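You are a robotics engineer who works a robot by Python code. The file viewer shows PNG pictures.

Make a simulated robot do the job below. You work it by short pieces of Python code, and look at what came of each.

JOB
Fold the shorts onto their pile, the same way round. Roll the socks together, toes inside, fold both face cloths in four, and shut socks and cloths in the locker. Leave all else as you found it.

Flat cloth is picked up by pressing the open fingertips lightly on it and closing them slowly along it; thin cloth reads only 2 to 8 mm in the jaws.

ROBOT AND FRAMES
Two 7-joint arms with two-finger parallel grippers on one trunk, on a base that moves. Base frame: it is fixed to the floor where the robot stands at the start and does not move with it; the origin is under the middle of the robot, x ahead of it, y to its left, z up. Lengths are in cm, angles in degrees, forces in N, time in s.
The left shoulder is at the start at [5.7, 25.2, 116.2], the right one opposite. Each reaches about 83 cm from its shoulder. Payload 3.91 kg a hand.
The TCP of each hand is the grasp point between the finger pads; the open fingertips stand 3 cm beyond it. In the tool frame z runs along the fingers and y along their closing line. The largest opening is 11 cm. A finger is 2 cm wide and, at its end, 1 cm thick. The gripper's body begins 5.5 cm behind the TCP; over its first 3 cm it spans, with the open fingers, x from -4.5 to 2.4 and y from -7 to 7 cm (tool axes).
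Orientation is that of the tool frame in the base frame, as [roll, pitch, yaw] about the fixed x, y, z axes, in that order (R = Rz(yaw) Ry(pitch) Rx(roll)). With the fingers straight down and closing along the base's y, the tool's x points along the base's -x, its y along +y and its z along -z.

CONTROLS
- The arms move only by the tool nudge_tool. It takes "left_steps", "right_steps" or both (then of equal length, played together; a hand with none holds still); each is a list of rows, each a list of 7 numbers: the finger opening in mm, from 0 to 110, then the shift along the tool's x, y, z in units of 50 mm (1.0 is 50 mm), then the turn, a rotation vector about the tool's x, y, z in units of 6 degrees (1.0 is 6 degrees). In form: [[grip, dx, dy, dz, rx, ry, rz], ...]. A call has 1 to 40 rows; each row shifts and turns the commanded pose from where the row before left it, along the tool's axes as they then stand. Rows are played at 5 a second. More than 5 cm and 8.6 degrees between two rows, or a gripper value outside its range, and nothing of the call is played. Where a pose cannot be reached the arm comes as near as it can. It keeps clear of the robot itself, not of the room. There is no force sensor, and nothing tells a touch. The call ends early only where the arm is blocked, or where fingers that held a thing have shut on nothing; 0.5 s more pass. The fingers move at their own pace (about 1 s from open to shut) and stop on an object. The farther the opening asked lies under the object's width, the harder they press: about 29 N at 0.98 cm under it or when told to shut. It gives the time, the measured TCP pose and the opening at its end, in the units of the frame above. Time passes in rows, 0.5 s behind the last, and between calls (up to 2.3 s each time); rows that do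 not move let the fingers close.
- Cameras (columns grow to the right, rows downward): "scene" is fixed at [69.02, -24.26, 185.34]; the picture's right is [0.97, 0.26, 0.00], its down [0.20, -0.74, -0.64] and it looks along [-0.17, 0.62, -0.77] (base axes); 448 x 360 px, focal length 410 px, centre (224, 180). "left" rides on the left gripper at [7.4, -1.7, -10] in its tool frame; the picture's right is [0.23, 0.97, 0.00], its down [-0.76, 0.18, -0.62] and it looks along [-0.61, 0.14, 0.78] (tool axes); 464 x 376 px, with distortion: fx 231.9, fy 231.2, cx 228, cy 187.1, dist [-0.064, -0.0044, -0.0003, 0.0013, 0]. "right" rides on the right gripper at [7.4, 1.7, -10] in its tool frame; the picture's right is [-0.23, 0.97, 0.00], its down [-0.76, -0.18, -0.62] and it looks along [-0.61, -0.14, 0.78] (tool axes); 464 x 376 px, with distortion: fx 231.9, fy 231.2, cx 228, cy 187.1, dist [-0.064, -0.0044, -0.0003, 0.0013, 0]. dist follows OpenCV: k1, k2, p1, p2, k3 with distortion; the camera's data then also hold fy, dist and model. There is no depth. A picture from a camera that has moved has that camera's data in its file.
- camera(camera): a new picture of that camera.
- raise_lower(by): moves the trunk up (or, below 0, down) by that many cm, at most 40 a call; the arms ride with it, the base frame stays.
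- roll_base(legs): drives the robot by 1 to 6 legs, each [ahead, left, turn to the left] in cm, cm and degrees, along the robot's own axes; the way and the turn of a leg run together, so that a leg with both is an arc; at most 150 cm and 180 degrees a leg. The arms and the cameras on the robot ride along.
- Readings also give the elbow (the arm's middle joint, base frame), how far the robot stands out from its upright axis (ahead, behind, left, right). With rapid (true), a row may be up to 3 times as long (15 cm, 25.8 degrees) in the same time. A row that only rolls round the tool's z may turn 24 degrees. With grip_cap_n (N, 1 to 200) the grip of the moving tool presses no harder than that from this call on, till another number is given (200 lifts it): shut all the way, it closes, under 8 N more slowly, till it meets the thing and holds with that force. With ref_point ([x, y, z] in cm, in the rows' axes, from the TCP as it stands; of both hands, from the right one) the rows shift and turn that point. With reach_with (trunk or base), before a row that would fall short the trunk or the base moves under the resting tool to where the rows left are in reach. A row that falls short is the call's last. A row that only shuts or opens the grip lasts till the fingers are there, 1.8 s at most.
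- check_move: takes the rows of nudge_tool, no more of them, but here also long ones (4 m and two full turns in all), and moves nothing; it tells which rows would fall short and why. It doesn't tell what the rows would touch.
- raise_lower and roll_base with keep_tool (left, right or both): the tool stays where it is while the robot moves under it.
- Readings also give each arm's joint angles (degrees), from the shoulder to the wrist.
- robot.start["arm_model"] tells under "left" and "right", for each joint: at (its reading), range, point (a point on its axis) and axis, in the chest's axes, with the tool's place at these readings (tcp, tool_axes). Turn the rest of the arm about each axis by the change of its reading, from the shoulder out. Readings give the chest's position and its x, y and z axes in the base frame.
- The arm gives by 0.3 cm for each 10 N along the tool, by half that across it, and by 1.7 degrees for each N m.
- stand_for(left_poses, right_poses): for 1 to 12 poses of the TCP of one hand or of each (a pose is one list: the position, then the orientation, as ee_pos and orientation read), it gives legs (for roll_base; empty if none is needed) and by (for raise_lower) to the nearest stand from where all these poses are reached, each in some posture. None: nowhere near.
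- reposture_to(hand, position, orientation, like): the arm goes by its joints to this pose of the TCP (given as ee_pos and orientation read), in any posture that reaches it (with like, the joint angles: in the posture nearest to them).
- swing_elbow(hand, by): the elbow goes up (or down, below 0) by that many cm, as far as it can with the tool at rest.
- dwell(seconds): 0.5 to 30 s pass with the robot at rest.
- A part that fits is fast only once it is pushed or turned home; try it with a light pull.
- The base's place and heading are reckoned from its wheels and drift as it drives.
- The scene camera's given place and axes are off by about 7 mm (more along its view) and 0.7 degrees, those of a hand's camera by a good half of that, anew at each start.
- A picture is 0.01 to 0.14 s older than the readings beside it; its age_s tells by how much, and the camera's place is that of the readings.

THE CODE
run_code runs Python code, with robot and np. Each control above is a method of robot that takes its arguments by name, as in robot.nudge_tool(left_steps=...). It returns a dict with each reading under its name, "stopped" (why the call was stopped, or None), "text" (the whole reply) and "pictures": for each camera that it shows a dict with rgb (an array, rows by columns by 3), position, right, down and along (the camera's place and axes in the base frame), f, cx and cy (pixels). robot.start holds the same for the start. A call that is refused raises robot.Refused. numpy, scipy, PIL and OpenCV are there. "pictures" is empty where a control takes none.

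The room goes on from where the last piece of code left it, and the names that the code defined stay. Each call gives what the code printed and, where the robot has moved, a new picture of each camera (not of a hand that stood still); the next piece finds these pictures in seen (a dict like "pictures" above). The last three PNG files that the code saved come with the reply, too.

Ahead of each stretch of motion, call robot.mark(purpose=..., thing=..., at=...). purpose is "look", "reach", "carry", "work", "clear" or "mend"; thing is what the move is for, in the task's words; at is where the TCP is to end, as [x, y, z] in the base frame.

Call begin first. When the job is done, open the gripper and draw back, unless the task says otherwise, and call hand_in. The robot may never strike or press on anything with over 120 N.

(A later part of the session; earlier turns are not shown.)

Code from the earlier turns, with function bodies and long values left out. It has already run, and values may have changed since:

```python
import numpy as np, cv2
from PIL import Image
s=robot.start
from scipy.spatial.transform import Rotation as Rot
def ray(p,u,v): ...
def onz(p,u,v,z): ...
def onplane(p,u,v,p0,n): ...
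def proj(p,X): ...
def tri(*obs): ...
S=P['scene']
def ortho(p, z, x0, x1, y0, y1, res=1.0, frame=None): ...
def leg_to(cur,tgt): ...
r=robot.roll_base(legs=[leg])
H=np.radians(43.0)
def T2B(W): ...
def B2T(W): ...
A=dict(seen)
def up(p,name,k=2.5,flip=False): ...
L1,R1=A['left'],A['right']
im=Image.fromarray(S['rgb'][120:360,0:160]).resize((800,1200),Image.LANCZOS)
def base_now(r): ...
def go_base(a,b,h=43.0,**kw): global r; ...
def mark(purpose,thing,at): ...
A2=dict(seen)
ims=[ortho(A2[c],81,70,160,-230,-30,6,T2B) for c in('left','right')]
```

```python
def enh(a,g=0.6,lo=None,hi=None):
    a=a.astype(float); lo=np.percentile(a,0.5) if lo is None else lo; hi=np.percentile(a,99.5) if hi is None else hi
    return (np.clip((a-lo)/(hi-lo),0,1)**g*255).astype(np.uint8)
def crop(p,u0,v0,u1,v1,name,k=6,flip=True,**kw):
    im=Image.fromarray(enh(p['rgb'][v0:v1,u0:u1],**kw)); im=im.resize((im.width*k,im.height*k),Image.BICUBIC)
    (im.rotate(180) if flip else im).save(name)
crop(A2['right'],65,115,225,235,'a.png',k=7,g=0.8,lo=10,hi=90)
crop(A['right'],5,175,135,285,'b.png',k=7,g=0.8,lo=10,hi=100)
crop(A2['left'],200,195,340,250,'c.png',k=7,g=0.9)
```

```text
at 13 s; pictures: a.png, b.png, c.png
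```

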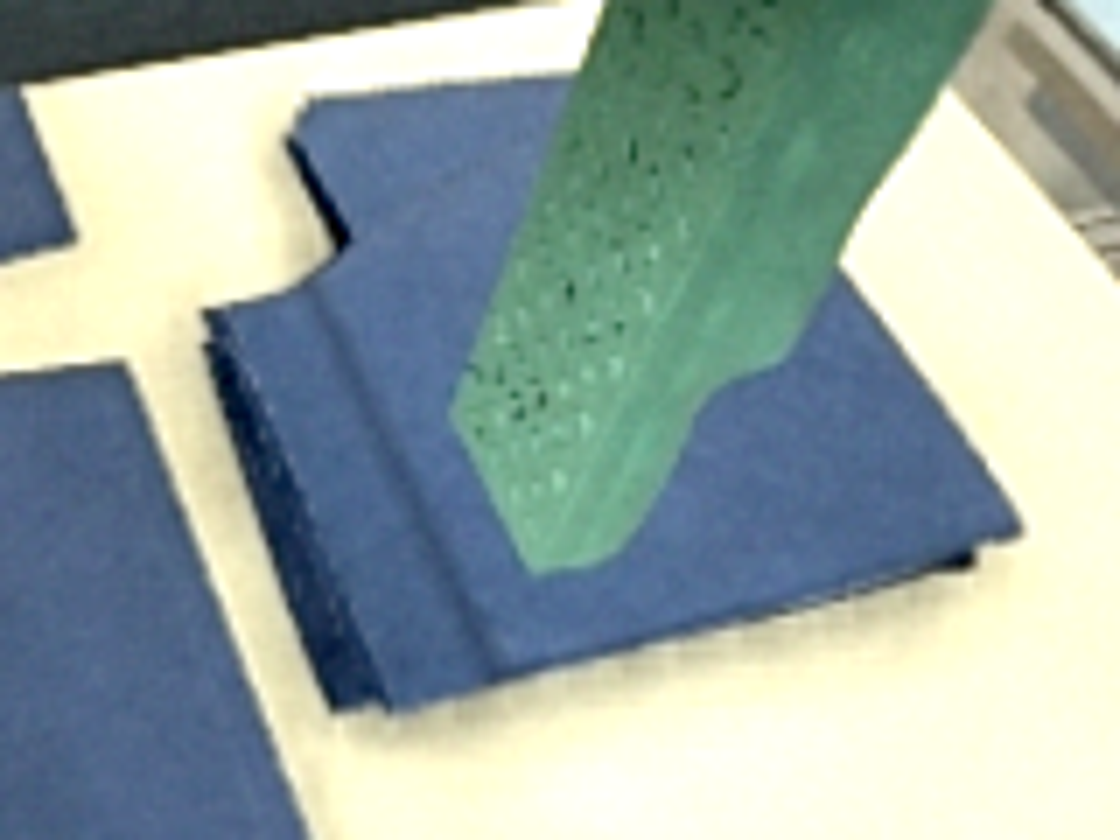

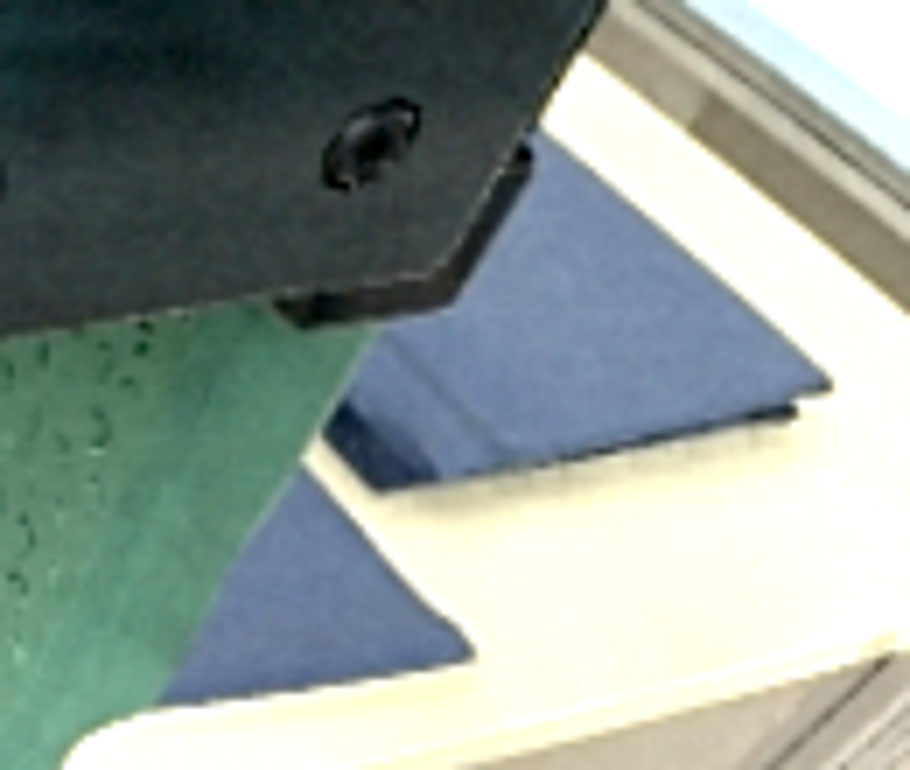

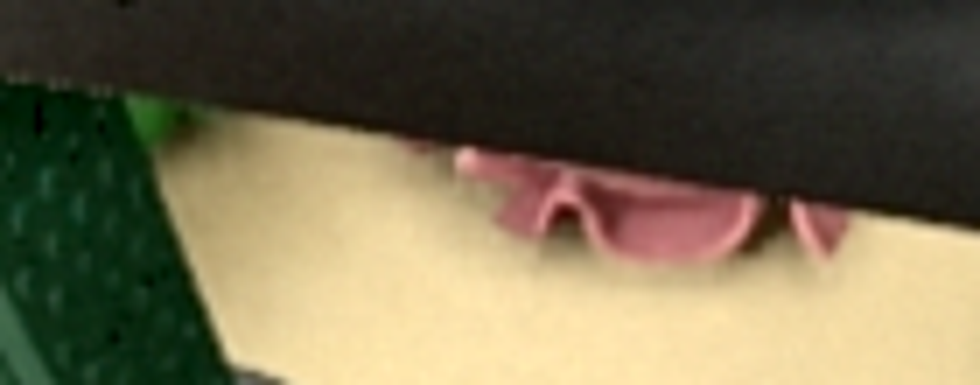

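```python
from scipy.spatial.transform import Slerp
from scipy.interpolate import PchipInterpolator, CubicSpline
D0=Rot.from_matrix(np.diag([-1.,1,-1]))
RH=Rot.from_euler('z',H)
def ori(yaw=0,fwd=0,left=0):
    # table-frame orientation: fingers down, turned by yaw, then leaned so that the fingers point ahead by fwd and left by left
    v=np.radians([left,-fwd,0.])
    return Rot.from_rotvec(v)*Rot.from_euler('z',yaw,degrees=True)*D0
def meas(h,rr=None):
    rr=rr or r
    return B2T(rr[h+'_ee_pos']), RH.inv()*Rot.from_euler('xyz',rr[h+'_orientation'],degrees=True)
def pose6(p,R): return [*map(float,T2B(p)),*map(float,(RH*R).as_euler('xyz',degrees=True))]
def sf(lp=None,rp=None):
    kw={}
    if lp: kw['left_poses']=[pose6(*x) for x in lp]
    if rp: kw['right_poses']=[pose6(*x) for x in rp]
    o=robot.stand_for(**kw); return o['text'] if isinstance(o,dict) else o
for yl,yr in((-90,90),(90,-90)):
  for f in (0,20,35):
    print(yl,f,sf([([97,-117,84],ori(yl)),([132,-117,85],ori(yl,f))],[([86,-159,84],ori(yr)),([142,-159,85],ori(yr,f))]))
for a in (110,120,130,140,150):
    print(a,sf(None,[([a,-170,84],ori(90))]))
print(B2T([*base_now(r)[:2],0]))
```

```text
-90 0 legs: None
by: None
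-90 20 legs: [[30.0, 37.5, 0.0], [0.0, 0.0, 15.0]]
by: 0.0
-90 35 legs: [[30.0, 37.5, 0.0], [0.0, 0.0, 15.0]]
by: 0.0
90 0 legs: None
by: None
90 20 legs: [[30.0, 37.5, 0.0], [0.0, 0.0, 15.0]]
by: 0.0
90 35 legs: [[30.0, 37.5, 0.0], [0.0, 0.0, 15.0]]
by: 0.0
110 legs: [[7.5, 0.0, 0.0]]
by: 0.0
120 legs: [[15.0, 7.5, 0.0]]
by: 0.0
130 legs: [[22.5, 0.0, 0.0]]
by: -10.0
140 legs: [[30.0, 0.0, 0.0], [0.0, 0.0, 15.0]]
by: 0.0
150 legs: [[30.0, 0.0, 0.0], [0.0, 0.0, 15.0]]
by: 0.0
[  49.52 -150.02    0.  ]
at 13 s; pictures: scene
```

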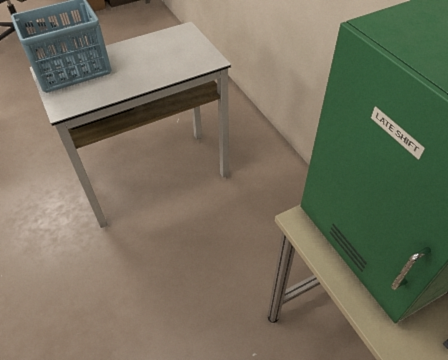

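```python
from scipy.optimize import least_squares
AM=s['arm_model']
def fk_chest(h,q):
    m=AM[h]; Rm=np.eye(3); tm=np.zeros(3); pts=[]
    for i in range(7):
        ax=np.array(m['axis'][i]); ax=ax/np.linalg.norm(ax); pt=np.array(m['point'][i])
        pts.append(Rm@pt+tm)
        Ri=Rot.from_rotvec(ax*np.radians(q[i]-m['at'][i])).as_matrix()
        tm=tm+Rm@(pt-Ri@pt); Rm=Rm@Ri
    return Rm@np.array(m['tcp'])+tm, Rm@np.array(m['tool_axes']).T, np.array(pts)
def chestT(rr=None):
    rr=rr or r
    return B2T(rr['chest position']), RH.inv().as_matrix()@np.array(rr['chest axes']).T
def fk(h,q,ch=None):
    c,C=ch or chestT(); p,Rm,pts=fk_chest(h,q); return C@p+c, C@Rm, pts@C.T+c
for h in('left','right'):
    p,Rm,pts=fk(h,r[h+'_joint angles']); print(p,meas(h)[0],np.degrees((Rot.from_matrix(Rm).inv()*meas(h)[1]).magnitude()),pts[3],B2T(r[h+'_elbow']))
def ik(h,p,R,q0,ch=None,w=0.01):
    rg=np.array(AM[h]['range']); q0=np.clip(q0,rg[:,0]+2.1,rg[:,1]-2.1)
    def f(q):
        pp,Rm,_=fk(h,q,ch); return np.r_[pp-p,20*(Rot.from_matrix(Rm)*R.inv()).as_rotvec(),w*(q-q0)]
    o=least_squares(f,q0,bounds=(rg[:,0]+2,rg[:,1]-2)); e=f(o.x); return o.x,np.linalg.norm(e[:3]),np.degrees(np.linalg.norm(e[3:6])/20)
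CMD={}
def sync(hs=('left','right')):
    for h in hs:
        p,R_=meas(h); g=CMD[h][2] if h in CMD else 110
        CMD[h]=(p,R_,g)
sync()
def dense(start,keys,smooth=True,N=60):
    ks=[start]+[(np.array(k[0],float),k[1],k[2]) for k in keys]
    P_=np.array([k[0] for k in ks]); Rs=Rot.concatenate([k[1] for k in ks]); G=np.array([k[2] for k in ks],float)
    u=np.arange(len(ks)); uu=np.linspace(0,len(ks)-1,N*(len(ks)-1)+1)
    if smooth and len(ks)>2:
        d=np.r_[0,np.cumsum(np.linalg.norm(np.diff(P_,axis=0),axis=1)+1e-3)]
        pp=PchipInterpolator(d,P_)(np.interp(uu,u,d))
    else: pp=np.stack([np.interp(uu,u,P_[:,i]) for i in range(3)],1)
    return pp,Slerp(u,Rs)(uu),np.interp(uu,u,G)
def plan(left=None,right=None,v=4.0,w=7.5,gs=25,smooth=True,ease=True,nmin=1):
    # keys: (pos, rot, grip); both hands need the same number of keys; v cm per row, w degrees per row
    K={h:k for h,k in(('left',left),('right',right)) if k}
    Dn={h:dense(CMD[h],k,smooth) for h,k in K.items()}
    cost=0
    for h,(pp,Rs,G) in Dn.items():
        c=np.maximum.reduce([np.linalg.norm(np.diff(pp,axis=0),axis=1)/v,np.degrees((Rs[:-1].inv()*Rs[1:]).magnitude())/w,np.abs(np.diff(G))/gs])
        cost=np.maximum(cost,c)
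    cum=np.r_[0,np.cumsum(cost+1e-9)]; T=cum[-1]
    if ease and T>3:
        nn=int(np.ceil(T-1))+2; st=np.r_[0.5,np.ones(nn-2),0.5]; st=np.cumsum(st)/st.sum()*T
    else:
        nn=max(nmin,int(np.ceil(T-1e-6))); st=np.arange(1,nn+1)/nn*T
    idx=np.interp(st,cum,np.arange(len(cum)))
    out={}
    for h,(pp,Rs,G) in Dn.items():
        ar=np.arange(len(pp)); idx=np.clip(idx,0,len(pp)-1); Ri=Slerp(ar,Rs)(idx)
        out[h]=[(np.array([np.interp(i,ar,pp[:,j]) for j in range(3)]),Ri[k],float(np.interp(i,ar,G))) for k,i in enumerate(idx)]
    return out
def rows_of(h,seq,start=None):
    p0,R0,_=start or CMD[h]; rows=[]
    for p,R_,g in seq:
        d=R0.inv().apply(p-p0)/5; w_=np.degrees((R0.inv()*R_).as_rotvec())/6
        rows.append([round(float(np.clip(g,0,110)),1),*[float(x) for x in d],*[float(x) for x in w_]]); p0,R0=p,R_
    return rows
def chk(pl):
    kw={h+'_steps':rows_of(h,sq) for h,sq in pl.items()}
    o=robot.check_move(**kw); print(len(next(iter(pl.values()))),'rows:',o['text'])
def status():
    for h in('left','right'):
        p,R_=meas(h); print(h,'at',p,'err',p-CMD[h][0],'rot err %.1f'%np.degrees((R_*CMD[h][1].inv()).magnitude()),'open',r[h+'_opening'],'q',r[h+'_joint angles'],'elb',B2T(r[h+'_elbow']))
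    print('t',r['time'],'chest',chestT()[0],'stopped',r['stopped'],{k:v for k,v in r.items() if k not in s and k!='pictures'})
def play(pl,quiet=False,**kw):
    global r
    nrow=len(next(iter(pl.values())))
    for i in range(0,nrow,40):
        part={h:sq[i:i+40] for h,sq in pl.items()}
        r=robot.nudge_tool(**{h+'_steps':rows_of(h,sq) for h,sq in part.items()},**kw)
        for h,sq in part.items(): CMD[h]=sq[-1]
        if r['stopped']: print('STOPPED',r['text']); break
    if not quiet: status()
    return r
def sim(pl,ch=None,q0=None,every=4):
    res={}
    for h,sq in pl.items():
        q=np.array(q0[h] if q0 else r[h+'_joint angles'],float)
        for i,(p,R_,g) in enumerate(sq):
            q,e,er=ik(h,p,R_,q,ch)
            if i%every==0 or i==len(sq)-1: print(h,i,p,np.round(q),'e %.1f %.1f'%(e,er),'elb',fk(h,q,ch)[2][3])
        res[h]=q
    return res
for yl,yr in((-90,90),(90,-90)):
    pl=plan([([97,-117,96],ori(yl),45),([97,-117,84],ori(yl),45)],[([86,-159,96],ori(yr),45),([86,-159,84],ori(yr),45)]); chk(pl); sim(pl,every=20)
for a in (110,115,120):
    chk(plan(right=[([100,-170,100],ori(0),45),([a,-170,84],ori(0),45)]))
```

```text
[  90.3  -113.05  121.91] [  90.33 -113.07  121.96] 0.07557252150783507 [  62.45 -100.45  137.37] [  62.43 -100.33  137.3 ]
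[  79.64 -148.    124.5 ] [  79.61 -147.97  124.53] 0.045386290090270426 [  84.49 -176.32  131.98] [  84.53 -176.2   132.  ]
17 rows: right hand would fall short: row 14 (row 14: joint 7 at its end (1 is at the shoulder); short by 2.7 cm and 2.0 degrees; another posture of the arm reaches the last pose; with reach_with the robot looks for a place from which the rows are in reach)
left 0 [  90.77 -113.33  120.98] [ 12. 129.  29. 104. 130. -92.  25.] e 0.0 0.0 elb [  62.99 -100.37  137.1 ]
left 16 [  97. -117.   84.] [-43. 133.  33. 104.  98. -49. -44.] e 0.0 0.0 elb [  78.71 -102.26  123.03]
right 0 [  80.04 -148.7   123.49] [139.   6. -66. 102. -60. 109. -78.] e 0.0 0.0 elb [  84.97 -177.02  131.02]
right 16 [  86. -159.   84.] [ 131.   14. -133.  119.  -94.   49. -170.] e 0.0 0.0 elb [  87.05 -182.06  123.5 ]
17 rows: every row is in reach
left 0 [  90.77 -113.33  120.98] [ 13. 129.  27. 104. 130. -91.  31.] e 0.0 0.0 elb [  62.83 -100.65  137.48]
left 16 [  97. -117.   84.] [-36. 145.  16. 104. 113. -34. 130.] e 0.0 0.0 elb [  81.2  -107.25  127.66]
right 0 [  80.04 -148.7   123.49] [140.   7. -67. 102. -59. 108. -71.] e 0.0 0.0 elb [  84.7  -177.26  131.52]
right 16 [  86. -159.   84.] [ 107.   27. -107.  119. -106.   76.    5.] e 0.0 0.0 elb [  85.46 -188.75  111.24]
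16 rows: every row is in reach
17 rows: every row is in reach
18 rows: right hand would fall short: row 17, 18 (row 17: the arm is stretched; short by 0.5 cm and 0.0 degrees; the last pose is in reach with the trunk moved by -10.0 cm; with reach_with the robot looks for a place from which the rows are in reach)
at 13 s; pictures: scene
```

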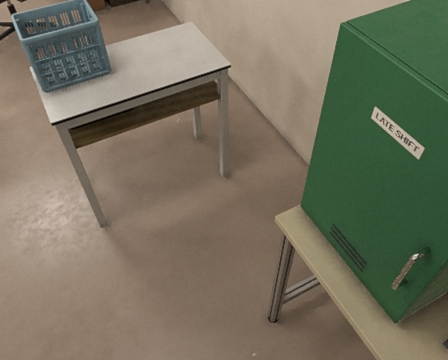

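```python
for a in (122,125,128,132,136):
    chk(plan(right=[([100,-170,100],ori(0),45),([a,-172,84],ori(0),45)]))
for a in (60,65,70,75):
    chk(plan(right=[([a,-165,100],ori(-90),45),([a,-170,84],ori(-90),45)]))
```

```text
18 rows: right hand would fall short: row 17, 18 (row 17: the arm is stretched; short by 2.4 cm and 0.0 degrees; the last pose is in reach with the trunk moved by -15.0 cm; with reach_with the robot looks for a place from which the rows are in reach)
19 rows: right hand would fall short: row 17, 18, 19 (row 17: joint 7 at its end (1 is at the shoulder); short by 1.6 cm and 0.0 degrees; no clear posture reaches the last pose from here; it does with the base 10.0 cm ahead and 0.0 to the left and the trunk moved by -15.0; with reach_with the robot looks for a place from which the rows are in reach)
20 rows: right hand would fall short: row 17, 18, 19, 20 (row 17: joint 7 at its end (1 is at the shoulder); short by 0.8 cm and 0.0 degrees; no clear posture reaches the last pose from here; it does with the base 10.0 cm ahead and 0.0 to the left and the trunk moved by -30.0; with reach_with the robot looks for a place from which the rows are in reach)
20 rows: right hand would fall short: row 16, 17, 18, 19, 20 (row 16: the arm is stretched; short by 0.3 cm and 0.0 degrees; no clear posture reaches the last pose from here; it does with the base 20.0 cm ahead and 0.0 to the left; with reach_with the robot looks for a place from which the rows are in reach)
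21 rows: right hand would fall short: row 16, 17, 18, 19, 20, 21 (row 16: the arm is stretched; short by 0.3 cm and 0.0 degrees; no clear posture reaches the last pose from here; it does with the base 20.0 cm ahead and 0.0 to the left and the trunk moved by -15.0; with reach_with the robot looks for a place from which the rows are in reach)
18 rows: right hand would fall short: row 2, 3, 4, 5, 8, 9 (row 2: the arm would meet the robot's body; short by 3.1 cm and 7.0 degrees; no clear posture reaches the last pose from here; it does with the base -20.0 cm ahead and 0.0 to the left; with reach_with the robot looks for a place from which the rows are in reach)
18 rows: right hand would fall short: row 3, 4, 5, 6, 7, 8, 9 (row 3: the arm would meet the robot's body; short by 2.9 cm and 7.0 degrees; no clear posture reaches the last pose from here; it does with the base -14.1 cm ahead and 14.1 to the left; it does with the tool turned by [-20.0, 22.0, 0.0] degrees about the base axes; with reach_with the robot looks for a place from which the rows are in reach)
18 rows: right hand would fall short: row 4, 5, 6, 7, 8 (row 4: the arm would meet the robot's body; short by 1.1 cm and 3.0 degrees; the last pose is in reach with the trunk moved by 5.0 cm; with reach_with the robot looks for a place from which the rows are in reach)
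18 rows: right hand would fall short: row 11, 12, 13, 14, 15, 16, 17, 18 (row 11: joint 4 at its end (1 is at the shoulder); short by 1.2 cm and 4.0 degrees; the last pose is in reach with the trunk moved by 5.0 cm; with reach_with the robot looks for a place from which the rows are in reach)
at 13 s; pictures: scene
```

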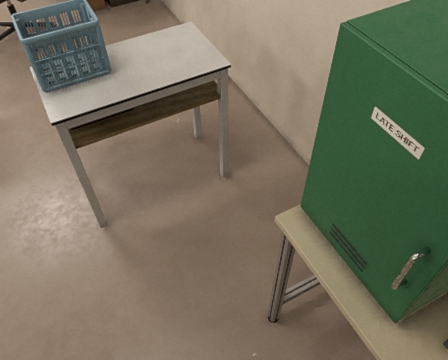

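```python
pl=plan([([98,-117.5,93],ori(-90),42)],[([87,-159,93],ori(-90),42)]); chk(pl)
mark("reach","shorts",[87,-159,93])
play(pl)
```

```text
13 rows: every row is in reach
left at [  98.1  -117.45   92.97] err [ 0.1   0.05 -0.03] rot err 0.2 open 4.2 q [-32.0, 130.9, 35.8, 105.7, 106.0, -59.3, -47.7] elb [  76.43 -101.47  126.99]
right at [  87.08 -158.85   92.95] err [ 0.08  0.15 -0.05] rot err 0.1 open 4.2 q [126.1, 26.3, -110.4, 121.9, -88.6, 71.6, 2.9] elb [  85.6  -188.12  121.59]
t 16.4 chest [  53.52 -150.44  117.02] stopped None {"left joints allow a turn about the tool's z of": [120.0, -230.0], "right joints allow a turn about the tool's z of": [170.0, -170.0]}
at 16 s; pictures: scene, right, left
```

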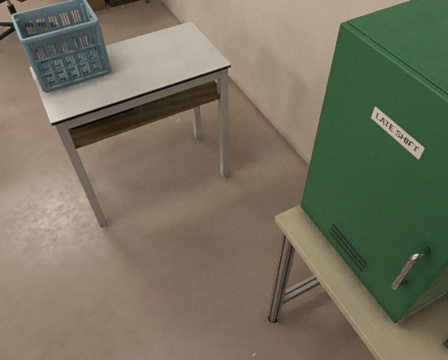

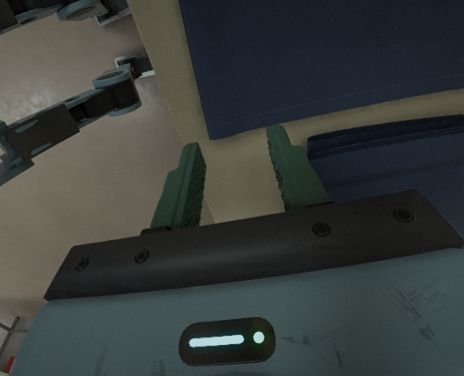

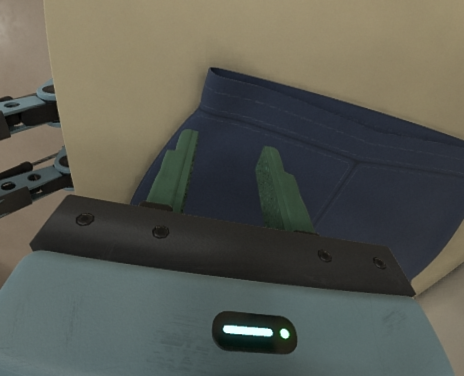

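```python
A3=dict(seen)
def grid(img,x1,y1,res,step=10):
    img=np.ascontiguousarray(img)
    for a in np.arange(np.floor(x1/step)*step,x1-img.shape[0]/res,-step):
        v=int(round((x1-a)*res)); cv2.line(img,(0,v),(8,v),(255,255,0),1); cv2.putText(img,'%d'%a,(10,v+4),0,0.4,(255,255,0),1)
        for b in np.arange(np.floor(y1/step)*step,y1-img.shape[1]/res,-step):
            cv2.drawMarker(img,(int(round((y1-b)*res)),v),(255,255,0),cv2.MARKER_CROSS,5,1)
    for b in np.arange(np.floor(y1/step)*step,y1-img.shape[1]/res,-step):
        u=int(round((y1-b)*res)); cv2.putText(img,'%d'%b,(u-18,12),0,0.4,(255,255,0),1)
    return img
def top(ps,z,a0,a1,b0,b1,res,name='o.png',step=10,horiz=False,g=0.75):
    ims=[grid(enh(ortho(p,z,a0,a1,b0,b1,res,T2B),g=g,lo=0,hi=np.percentile(p['rgb'],98)),a1,b1,res,step) for p in ps]
    Image.fromarray((np.hstack if horiz else np.vstack)(ims)).save(name)
def show(p,name,k=2.5,g=0.75,flip=False):
    im=Image.fromarray(enh(p['rgb'],g=g,lo=0,hi=np.percentile(p['rgb'],98))); im=im.resize((int(im.width*k),int(im.height*k)),Image.BICUBIC)
    (im.rotate(180) if flip else im).save(name)
top([A3['left'],A3['right']],81,70,130,-200,-100,9)
show(A3['left'],'l.png');show(A3['right'],'r.png')
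```

```text
at 16 s; pictures: o.png, l.png, r.png
```

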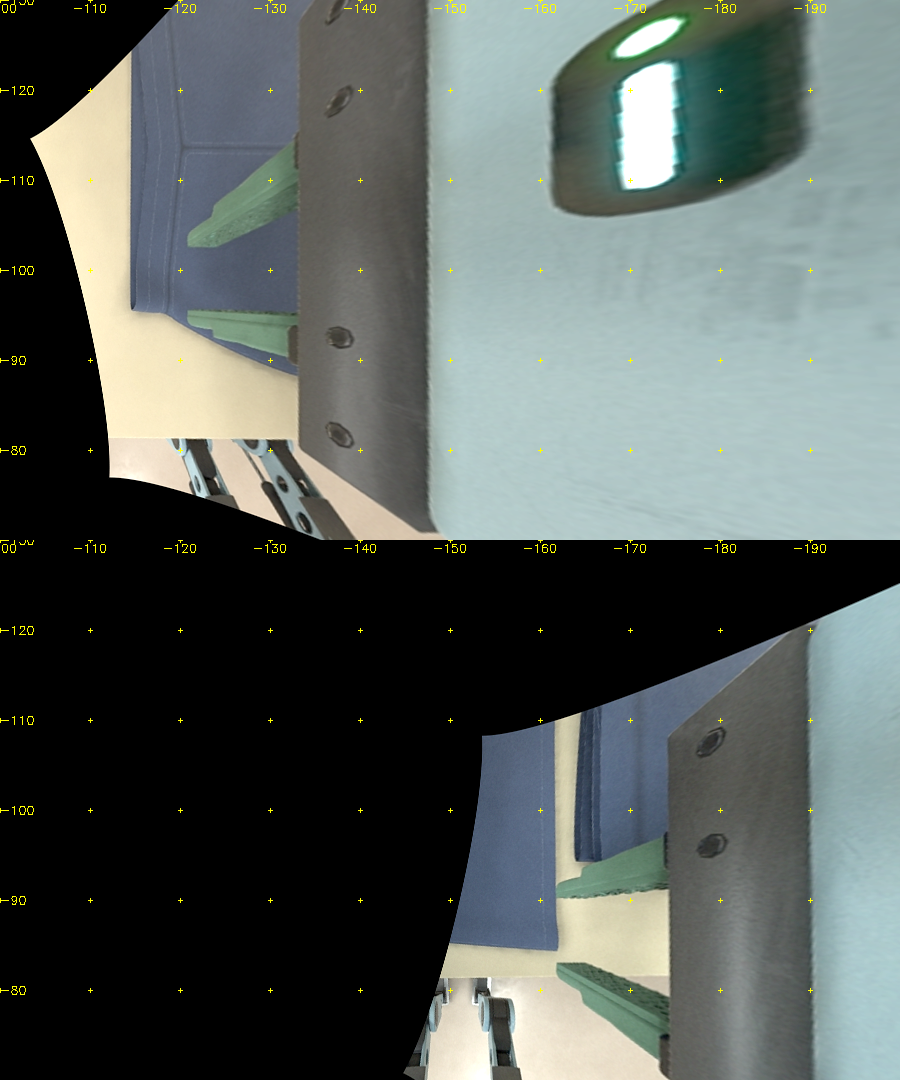

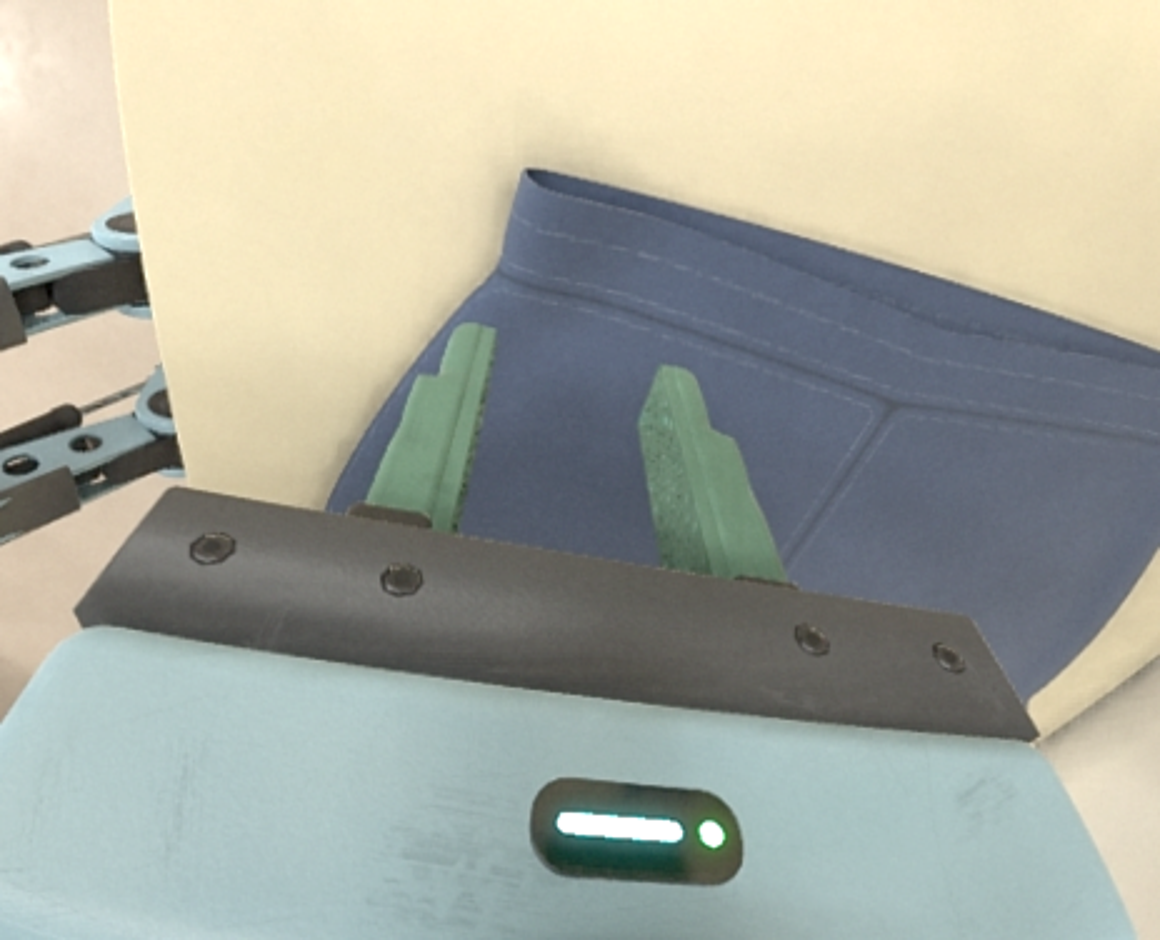

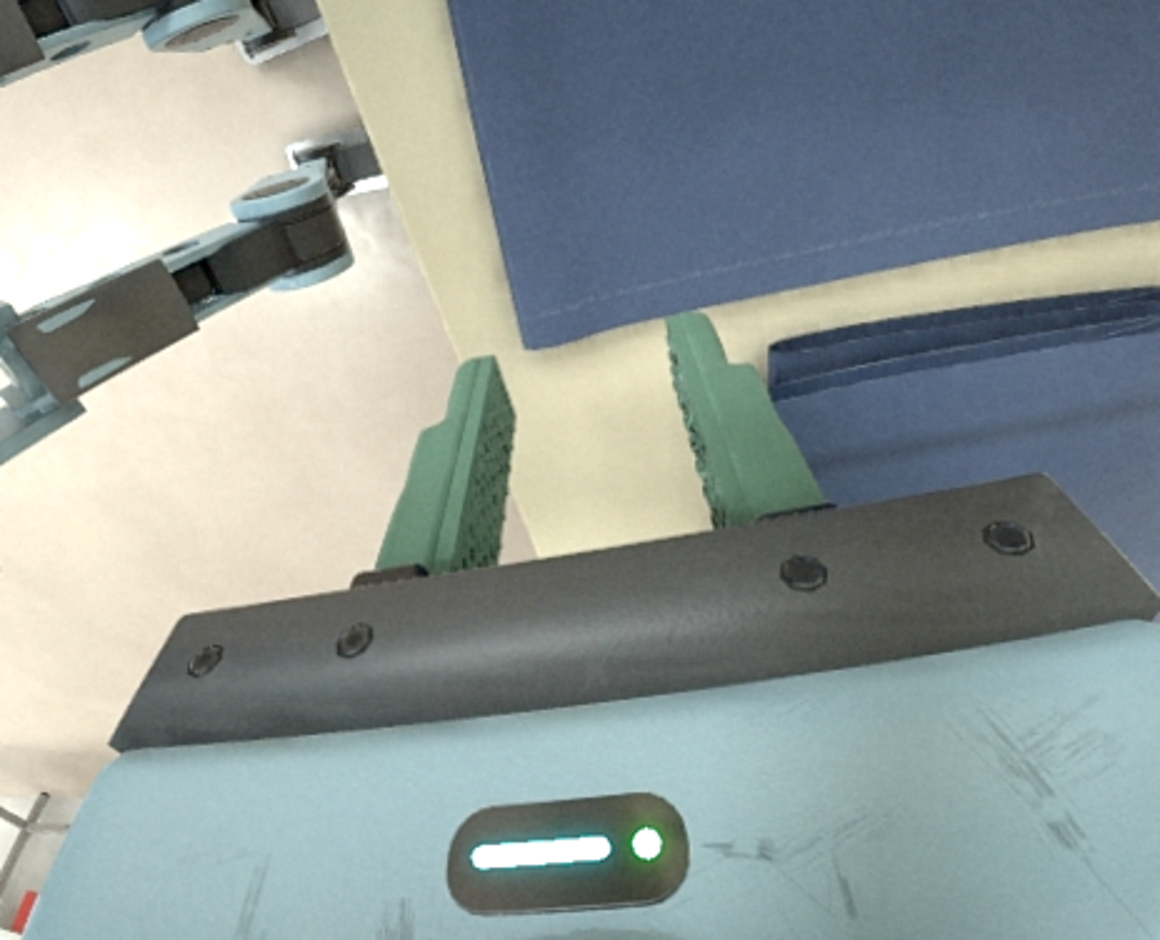

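```python
def px(u,v,k=2.5,flip=False):
    if flip: u,v=464*k-u,376*k-v
    return (u/k-0.5,v/k-0.5)
def T3(name,*obs):
    X,e=tri(*[(p,*uv) for p,uv in obs]); print(name,B2T(X),e); return B2T(X)
T3('waist corner',(A3['left'],px(528,168)),(A2['left'],px(622,733,flip=True)),(A2['right'],px(200,703,flip=True)))
T3('waist corner LL',(A3['left'],px(528,168)),(A2['left'],px(622,733,flip=True)))
T3('seam T',(A3['left'],px(893,407)),(A2['left'],px(713,560,flip=True)))
T3('hem corner',(A3['right'],px(526,348)),(A2['right'],px(733,715,flip=True)))
T3('pile corner low',(A3['right'],px(770,345)),(A2['right'],(225-330/7-.5,235-712/7-.5)))
T3('pile corner top',(A3['right'],px(773,400)),(A2['right'],(225-390/7-.5,235-712/7-.5)))
T3('R knee',(A3['right'],px(282,188)),(A3['left'],px(160,400)))
T3('L knee',(A3['right'],px(200,22)),(A3['left'],px(135,305)))
T3('R thigh plate',(A3['right'],px(160,260)),(A3['left'],px(65,468)))
T3('R thigh plate2',(A3['right'],px(198,328)),(A3['left'],px(80,508)))
for z in(80,81,82):
    print(z,[B2T(onz(p,*uv,z))[0].round(2) for p,uv in[(A3['left'],px(135,200)),(A3['right'],px(375,150)),(A2['left'],px(300,855,flip=True)),(A2['right'],px(500,820,flip=True))]])
for h in('left','right'):
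    p,R_=meas(h); tips=[T2B(p+R_.apply([x,y,3])) for x in(1,-1) for y in(-2.1,2.1)]
    print(h,(proj(A3[h],tips)+.5)*2.5)
```

```text
waist corner [  95.73 -114.63   81.32] [0.19, 0.28, 0.29]
waist corner LL [  95.71 -114.72   80.21] [0.06, 0.06]
seam T [ 114.37 -120.8    80.06] [0.03, 0.03]
hem corner [  84.19 -162.32   79.73] [0.07, 0.07]
pile corner low [  94.69 -164.57   79.87] [0.01, 0.01]
pile corner top [  94.15 -166.57   80.8 ] [0.39, 0.39]
R knee [  57.06 -156.79   44.33] [1.76, 1.76]
L knee [  58.27 -142.69   47.06] [1.51, 1.51]
R thigh plate [  51.98 -158.09   57.2 ] [0.62, 0.62]
R thigh plate2 [  51.59 -164.34   57.05] [0.51, 0.51]
80 [np.float64(80.8), np.float64(81.11), np.float64(81.06), np.float64(80.78)]
81 [np.float64(81.47), np.float64(81.45), np.float64(81.09), np.float64(80.62)]
82 [np.float64(82.14), np.float64(81.79), np.float64(81.13), np.float64(80.46)]
left [[501.23 330.72]
 [665.62 365.4 ]
 [489.45 399.03]
 [641.99 428.64]]
right [[480.28 368.12]
 [645.41 333.11]
 [503.7  431.34]
 [656.92 401.52]]
at 16 s; pictures: none, as the robot has not moved
```

```python
mark("reach","shorts",[87,-159.5,83.1])
pl=plan([([98.2,-117.3,85],ori(-90),42)],[([87,-159.5,85],ori(-90),42)],v=3)
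for h in pl:
    p=pl[h][-1][0]
    pl[h]+=[(np.array([p[0],p[1],z]),ori(-90),42) for z in(84,83.4,83.1)]
play(pl)
```

```text
left at [  98.24 -117.19   83.14] err [0.04 0.11 0.04] rot err 0.3 open 4.2 q [-45.3, 134.6, 34.0, 100.4, 99.9, -47.5, -45.5] elb [  79.75 -102.94  122.41]
right at [  87.02 -159.37   83.18] err [0.02 0.13 0.08] rot err 0.2 open 4.2 q [115.9, 24.2, -118.0, 117.3, -101.9, 65.2, 4.6] elb [  86.49 -187.17  115.6 ]
t 17.9 chest [  53.5  -150.44  116.99] stopped None {"left joints allow a turn about the tool's z of": [120.0, -220.0], "right joints allow a turn about the tool's z of": [170.0, -180.0]}
at 18 s; pictures: scene, right, left
```

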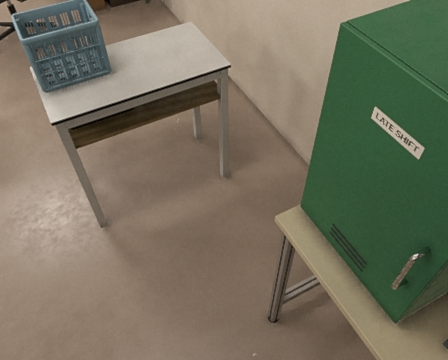

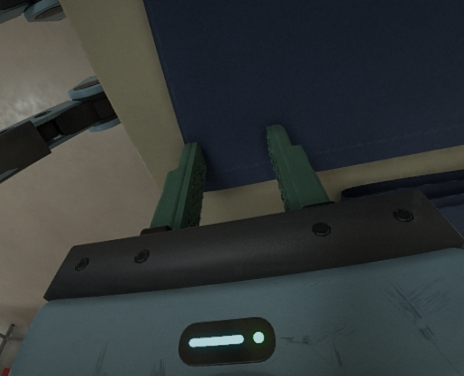

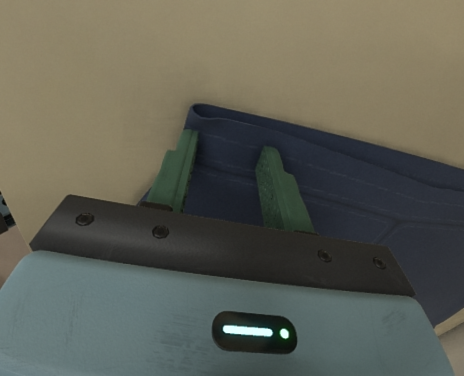

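```python
A4=dict(seen)
show(A4['left'],'l.png');show(A4['right'],'r.png')
def zfit(p1,p2,a0,a1,b0,b1,zs,res=12):
    out=[]
    for z in zs:
        i1=ortho(p1,z,a0,a1,b0,b1,res,T2B).astype(float).mean(2); i2=ortho(p2,z,a0,a1,b0,b1,res,T2B).astype(float).mean(2)
        f=lambda i:(cv2.GaussianBlur(i,(0,0),1.5)-cv2.GaussianBlur(i,(0,0),8))
        i1,i2=f(i1),f(i2); out.append((i1*i2).sum()/np.sqrt((i1**2).sum()*(i2**2).sum()))
    k=int(np.argmax(out)); return zs[k],out[k]
zs=np.arange(78,83,0.1)
print(zfit(A3['left'],A4['left'],104,114,-122,-113,zs))
print(zfit(A3['left'],A4['left'],80,84,-116,-113,zs))
print(zfit(A3['right'],A4['right'],80,87,-156,-152,zs))
print(zfit(A3['right'],A4['right'],94,100,-163.5,-159,zs))
```

```text
(np.float64(78.69999999999996), np.float64(0.949724008991538))
code17:9: RuntimeWarning: invalid value encountered in scalar divide
  i1,i2=f(i1),f(i2); out.append((i1*i2).sum()/np.sqrt((i1**2).sum()*(i2**2).sum()))
(np.float64(79.99999999999989), np.float64(nan))
(np.float64(78.0), np.float64(0.42054783057727446))
(np.float64(80.09999999999988), np.float64(0.9666145252959484))
at 18 s; pictures: l.png, r.png
```

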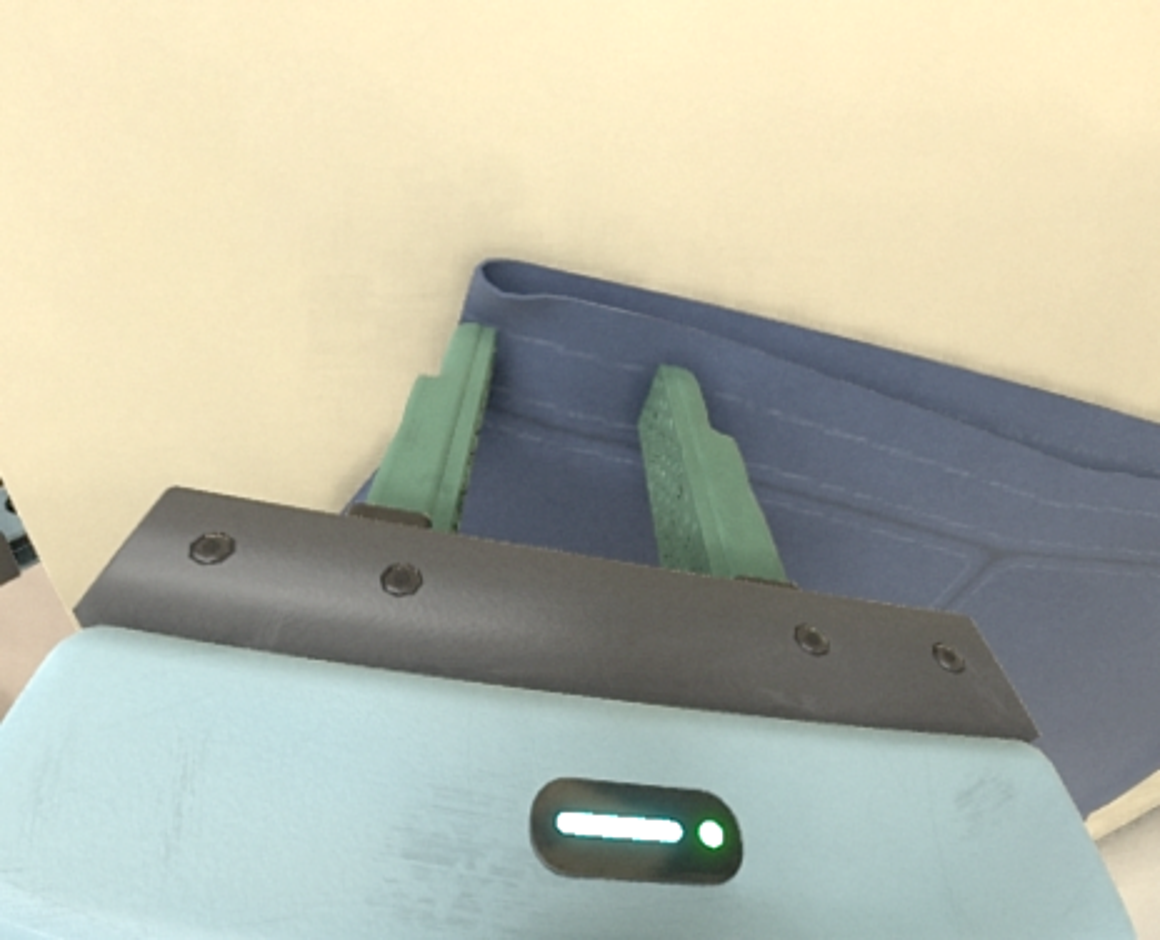

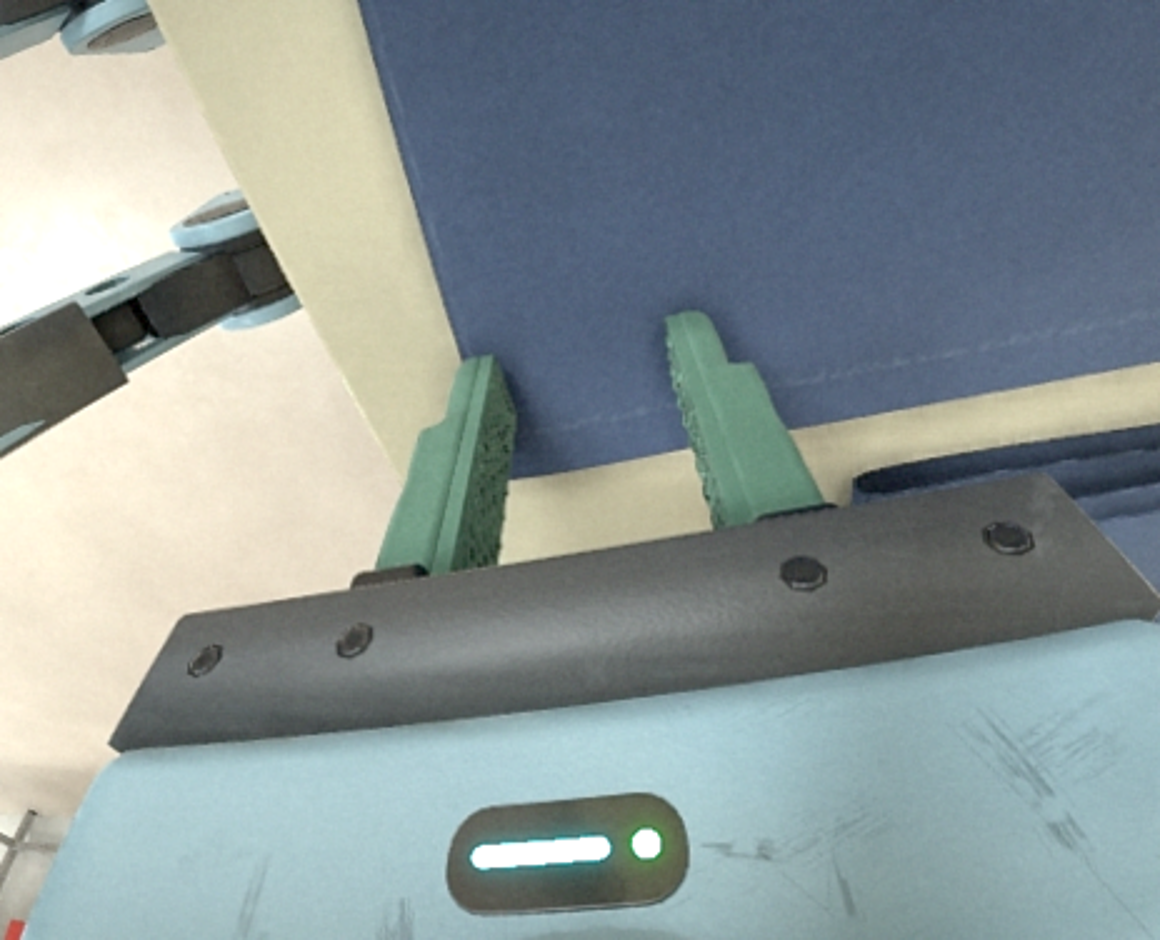

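```python
def dz(d,hs=('left','right'),n=1):
    return {h:[(CMD[h][0]+np.array([0,0,d*(i+1)/n]),CMD[h][1],CMD[h][2]) for i in range(n)] for h in hs}
play(dz(-0.4))
```

```text
left at [  98.23 -117.17   83.03] err [0.03 0.13 0.33] rot err 0.4 open 4.2 q [-45.6, 134.8, 34.0, 100.1, 99.8, -47.3, -45.4] elb [  79.8  -102.99  122.3 ]
right at [  87.   -159.38   83.13] err [-0.    0.12  0.43] rot err 0.3 open 4.2 q [115.7, 24.1, -118.0, 117.2, -102.3, 65.1, 4.8] elb [  86.49 -187.17  115.6 ]
t 18.4 chest [  53.4  -150.47  117.04] stopped None {"left joints allow a turn about the tool's z of": [120.0, -220.0], "right joints allow a turn about the tool's z of": [170.0, -180.0]}
at 18 s; pictures: scene
```

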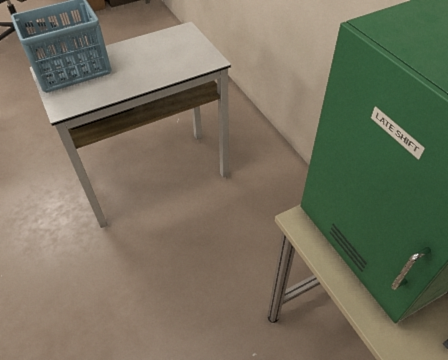

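```python
def pinch(shift,gs=None,hs=None,**kw):
    pl={}
    for h,d in shift.items():
        p,R_,g=CMD[h]; G=gs or list(np.arange(g-5,7,-5))+[0]
        pl[h]=[(p+np.array(d)*(i+1)/len(G),R_,float(x)) for i,x in enumerate(G)]
        pl[h]+=[pl[h][-1]]*1
    return play(pl,**kw)
mark("reach","shorts",[88,-159.5,83])
pinch({'left':[1.2,0,0.1],'right':[1.2,0,0.18]})
```

```text
left at [  99.37 -117.29   83.08] err [-0.03  0.01  0.28] rot err 0.3 open 0.5 q [-46.6, 135.8, 35.2, 97.5, 101.8, -48.1, -47.5] elb [  80.31 -103.47  121.99]
right at [  88.2  -159.31   83.19] err [-0.    0.19  0.31] rot err 0.3 open 0.31 q [115.7, 24.0, -117.5, 115.0, -100.9, 65.1, 2.3] elb [  86.49 -187.02  115.59]
t 20.4 chest [  53.45 -150.44  117.  ] stopped None {"left joints allow a turn about the tool's z of": [120.0, -220.0], "right joints allow a turn about the tool's z of": [170.0, -170.0]}
at 20 s; pictures: scene, right, left
```

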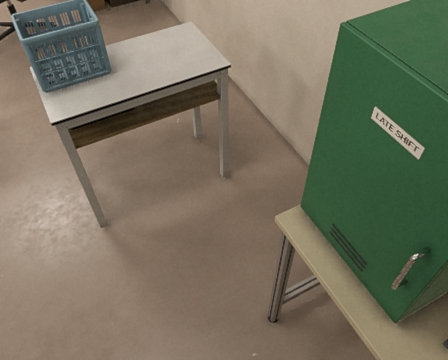

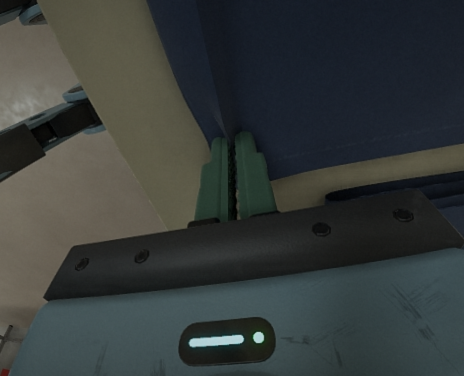

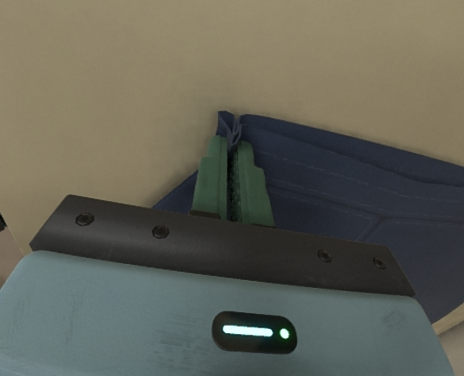

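```python
O=ori(-90)
pl=plan([([100.3,-117.3,86.5],O,0),([102,-117.3,89.5],O,0),([104.3,-117.3,92.3],O,0)],
        [([91,-159.5,91.5],O,0),([96.5,-159.5,99.3],O,0),([104.3,-159.5,104.3],O,0)],v=3)
chk(pl)
mark("work","shorts",[104.3,-159.5,104.3])
play(pl)
```

```text
11 rows: every row is in reach
left at [ 104.33 -117.27   92.27] err [ 0.03  0.03 -0.03] rot err 0.1 open 0.5 q [-40.0, 137.4, 40.7, 89.7, 111.8, -60.6, -56.5] elb [  79.97 -104.39  125.28]
right at [ 104.29 -159.35  104.27] err [-0.01  0.15 -0.03] rot err 0.3 open 0.25 q [131.2, 19.3, -103.1, 81.8, -73.3, 85.5, -30.6] elb [  86.17 -184.15  124.98]
t 23.2 chest [  53.51 -150.44  117.03] stopped None {"left joints allow a turn about the tool's z of": [120.0, -230.0], "right joints allow a turn about the tool's z of": [220.0, -140.0]}
at 24 s; pictures: scene, right, left
```

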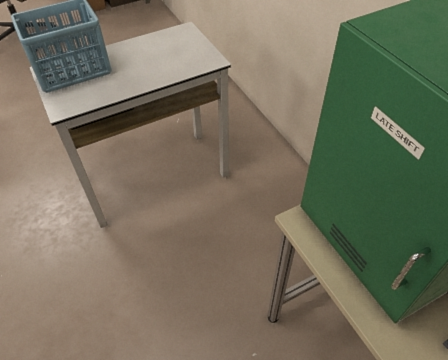

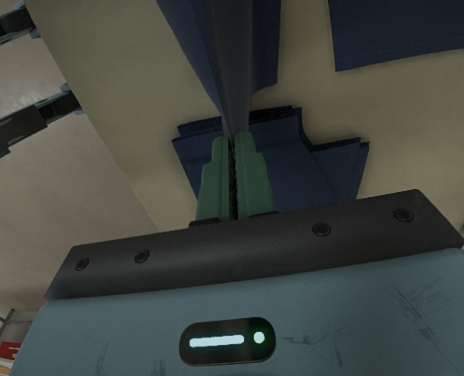

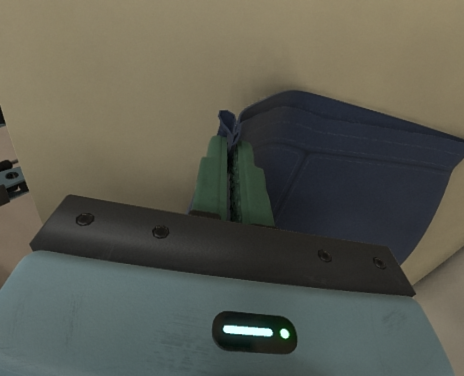

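```python
A5=dict(seen)
top([A5['left'],A5['right']],80.3,85,150,-200,-100,8)
crop(A5['right'],160,90,380,230,'a.png',k=5,flip=False,g=0.8,lo=5,hi=90)
show(A5['right'],'r.png')
```

```text
at 24 s; pictures: o.png, a.png, r.png
```

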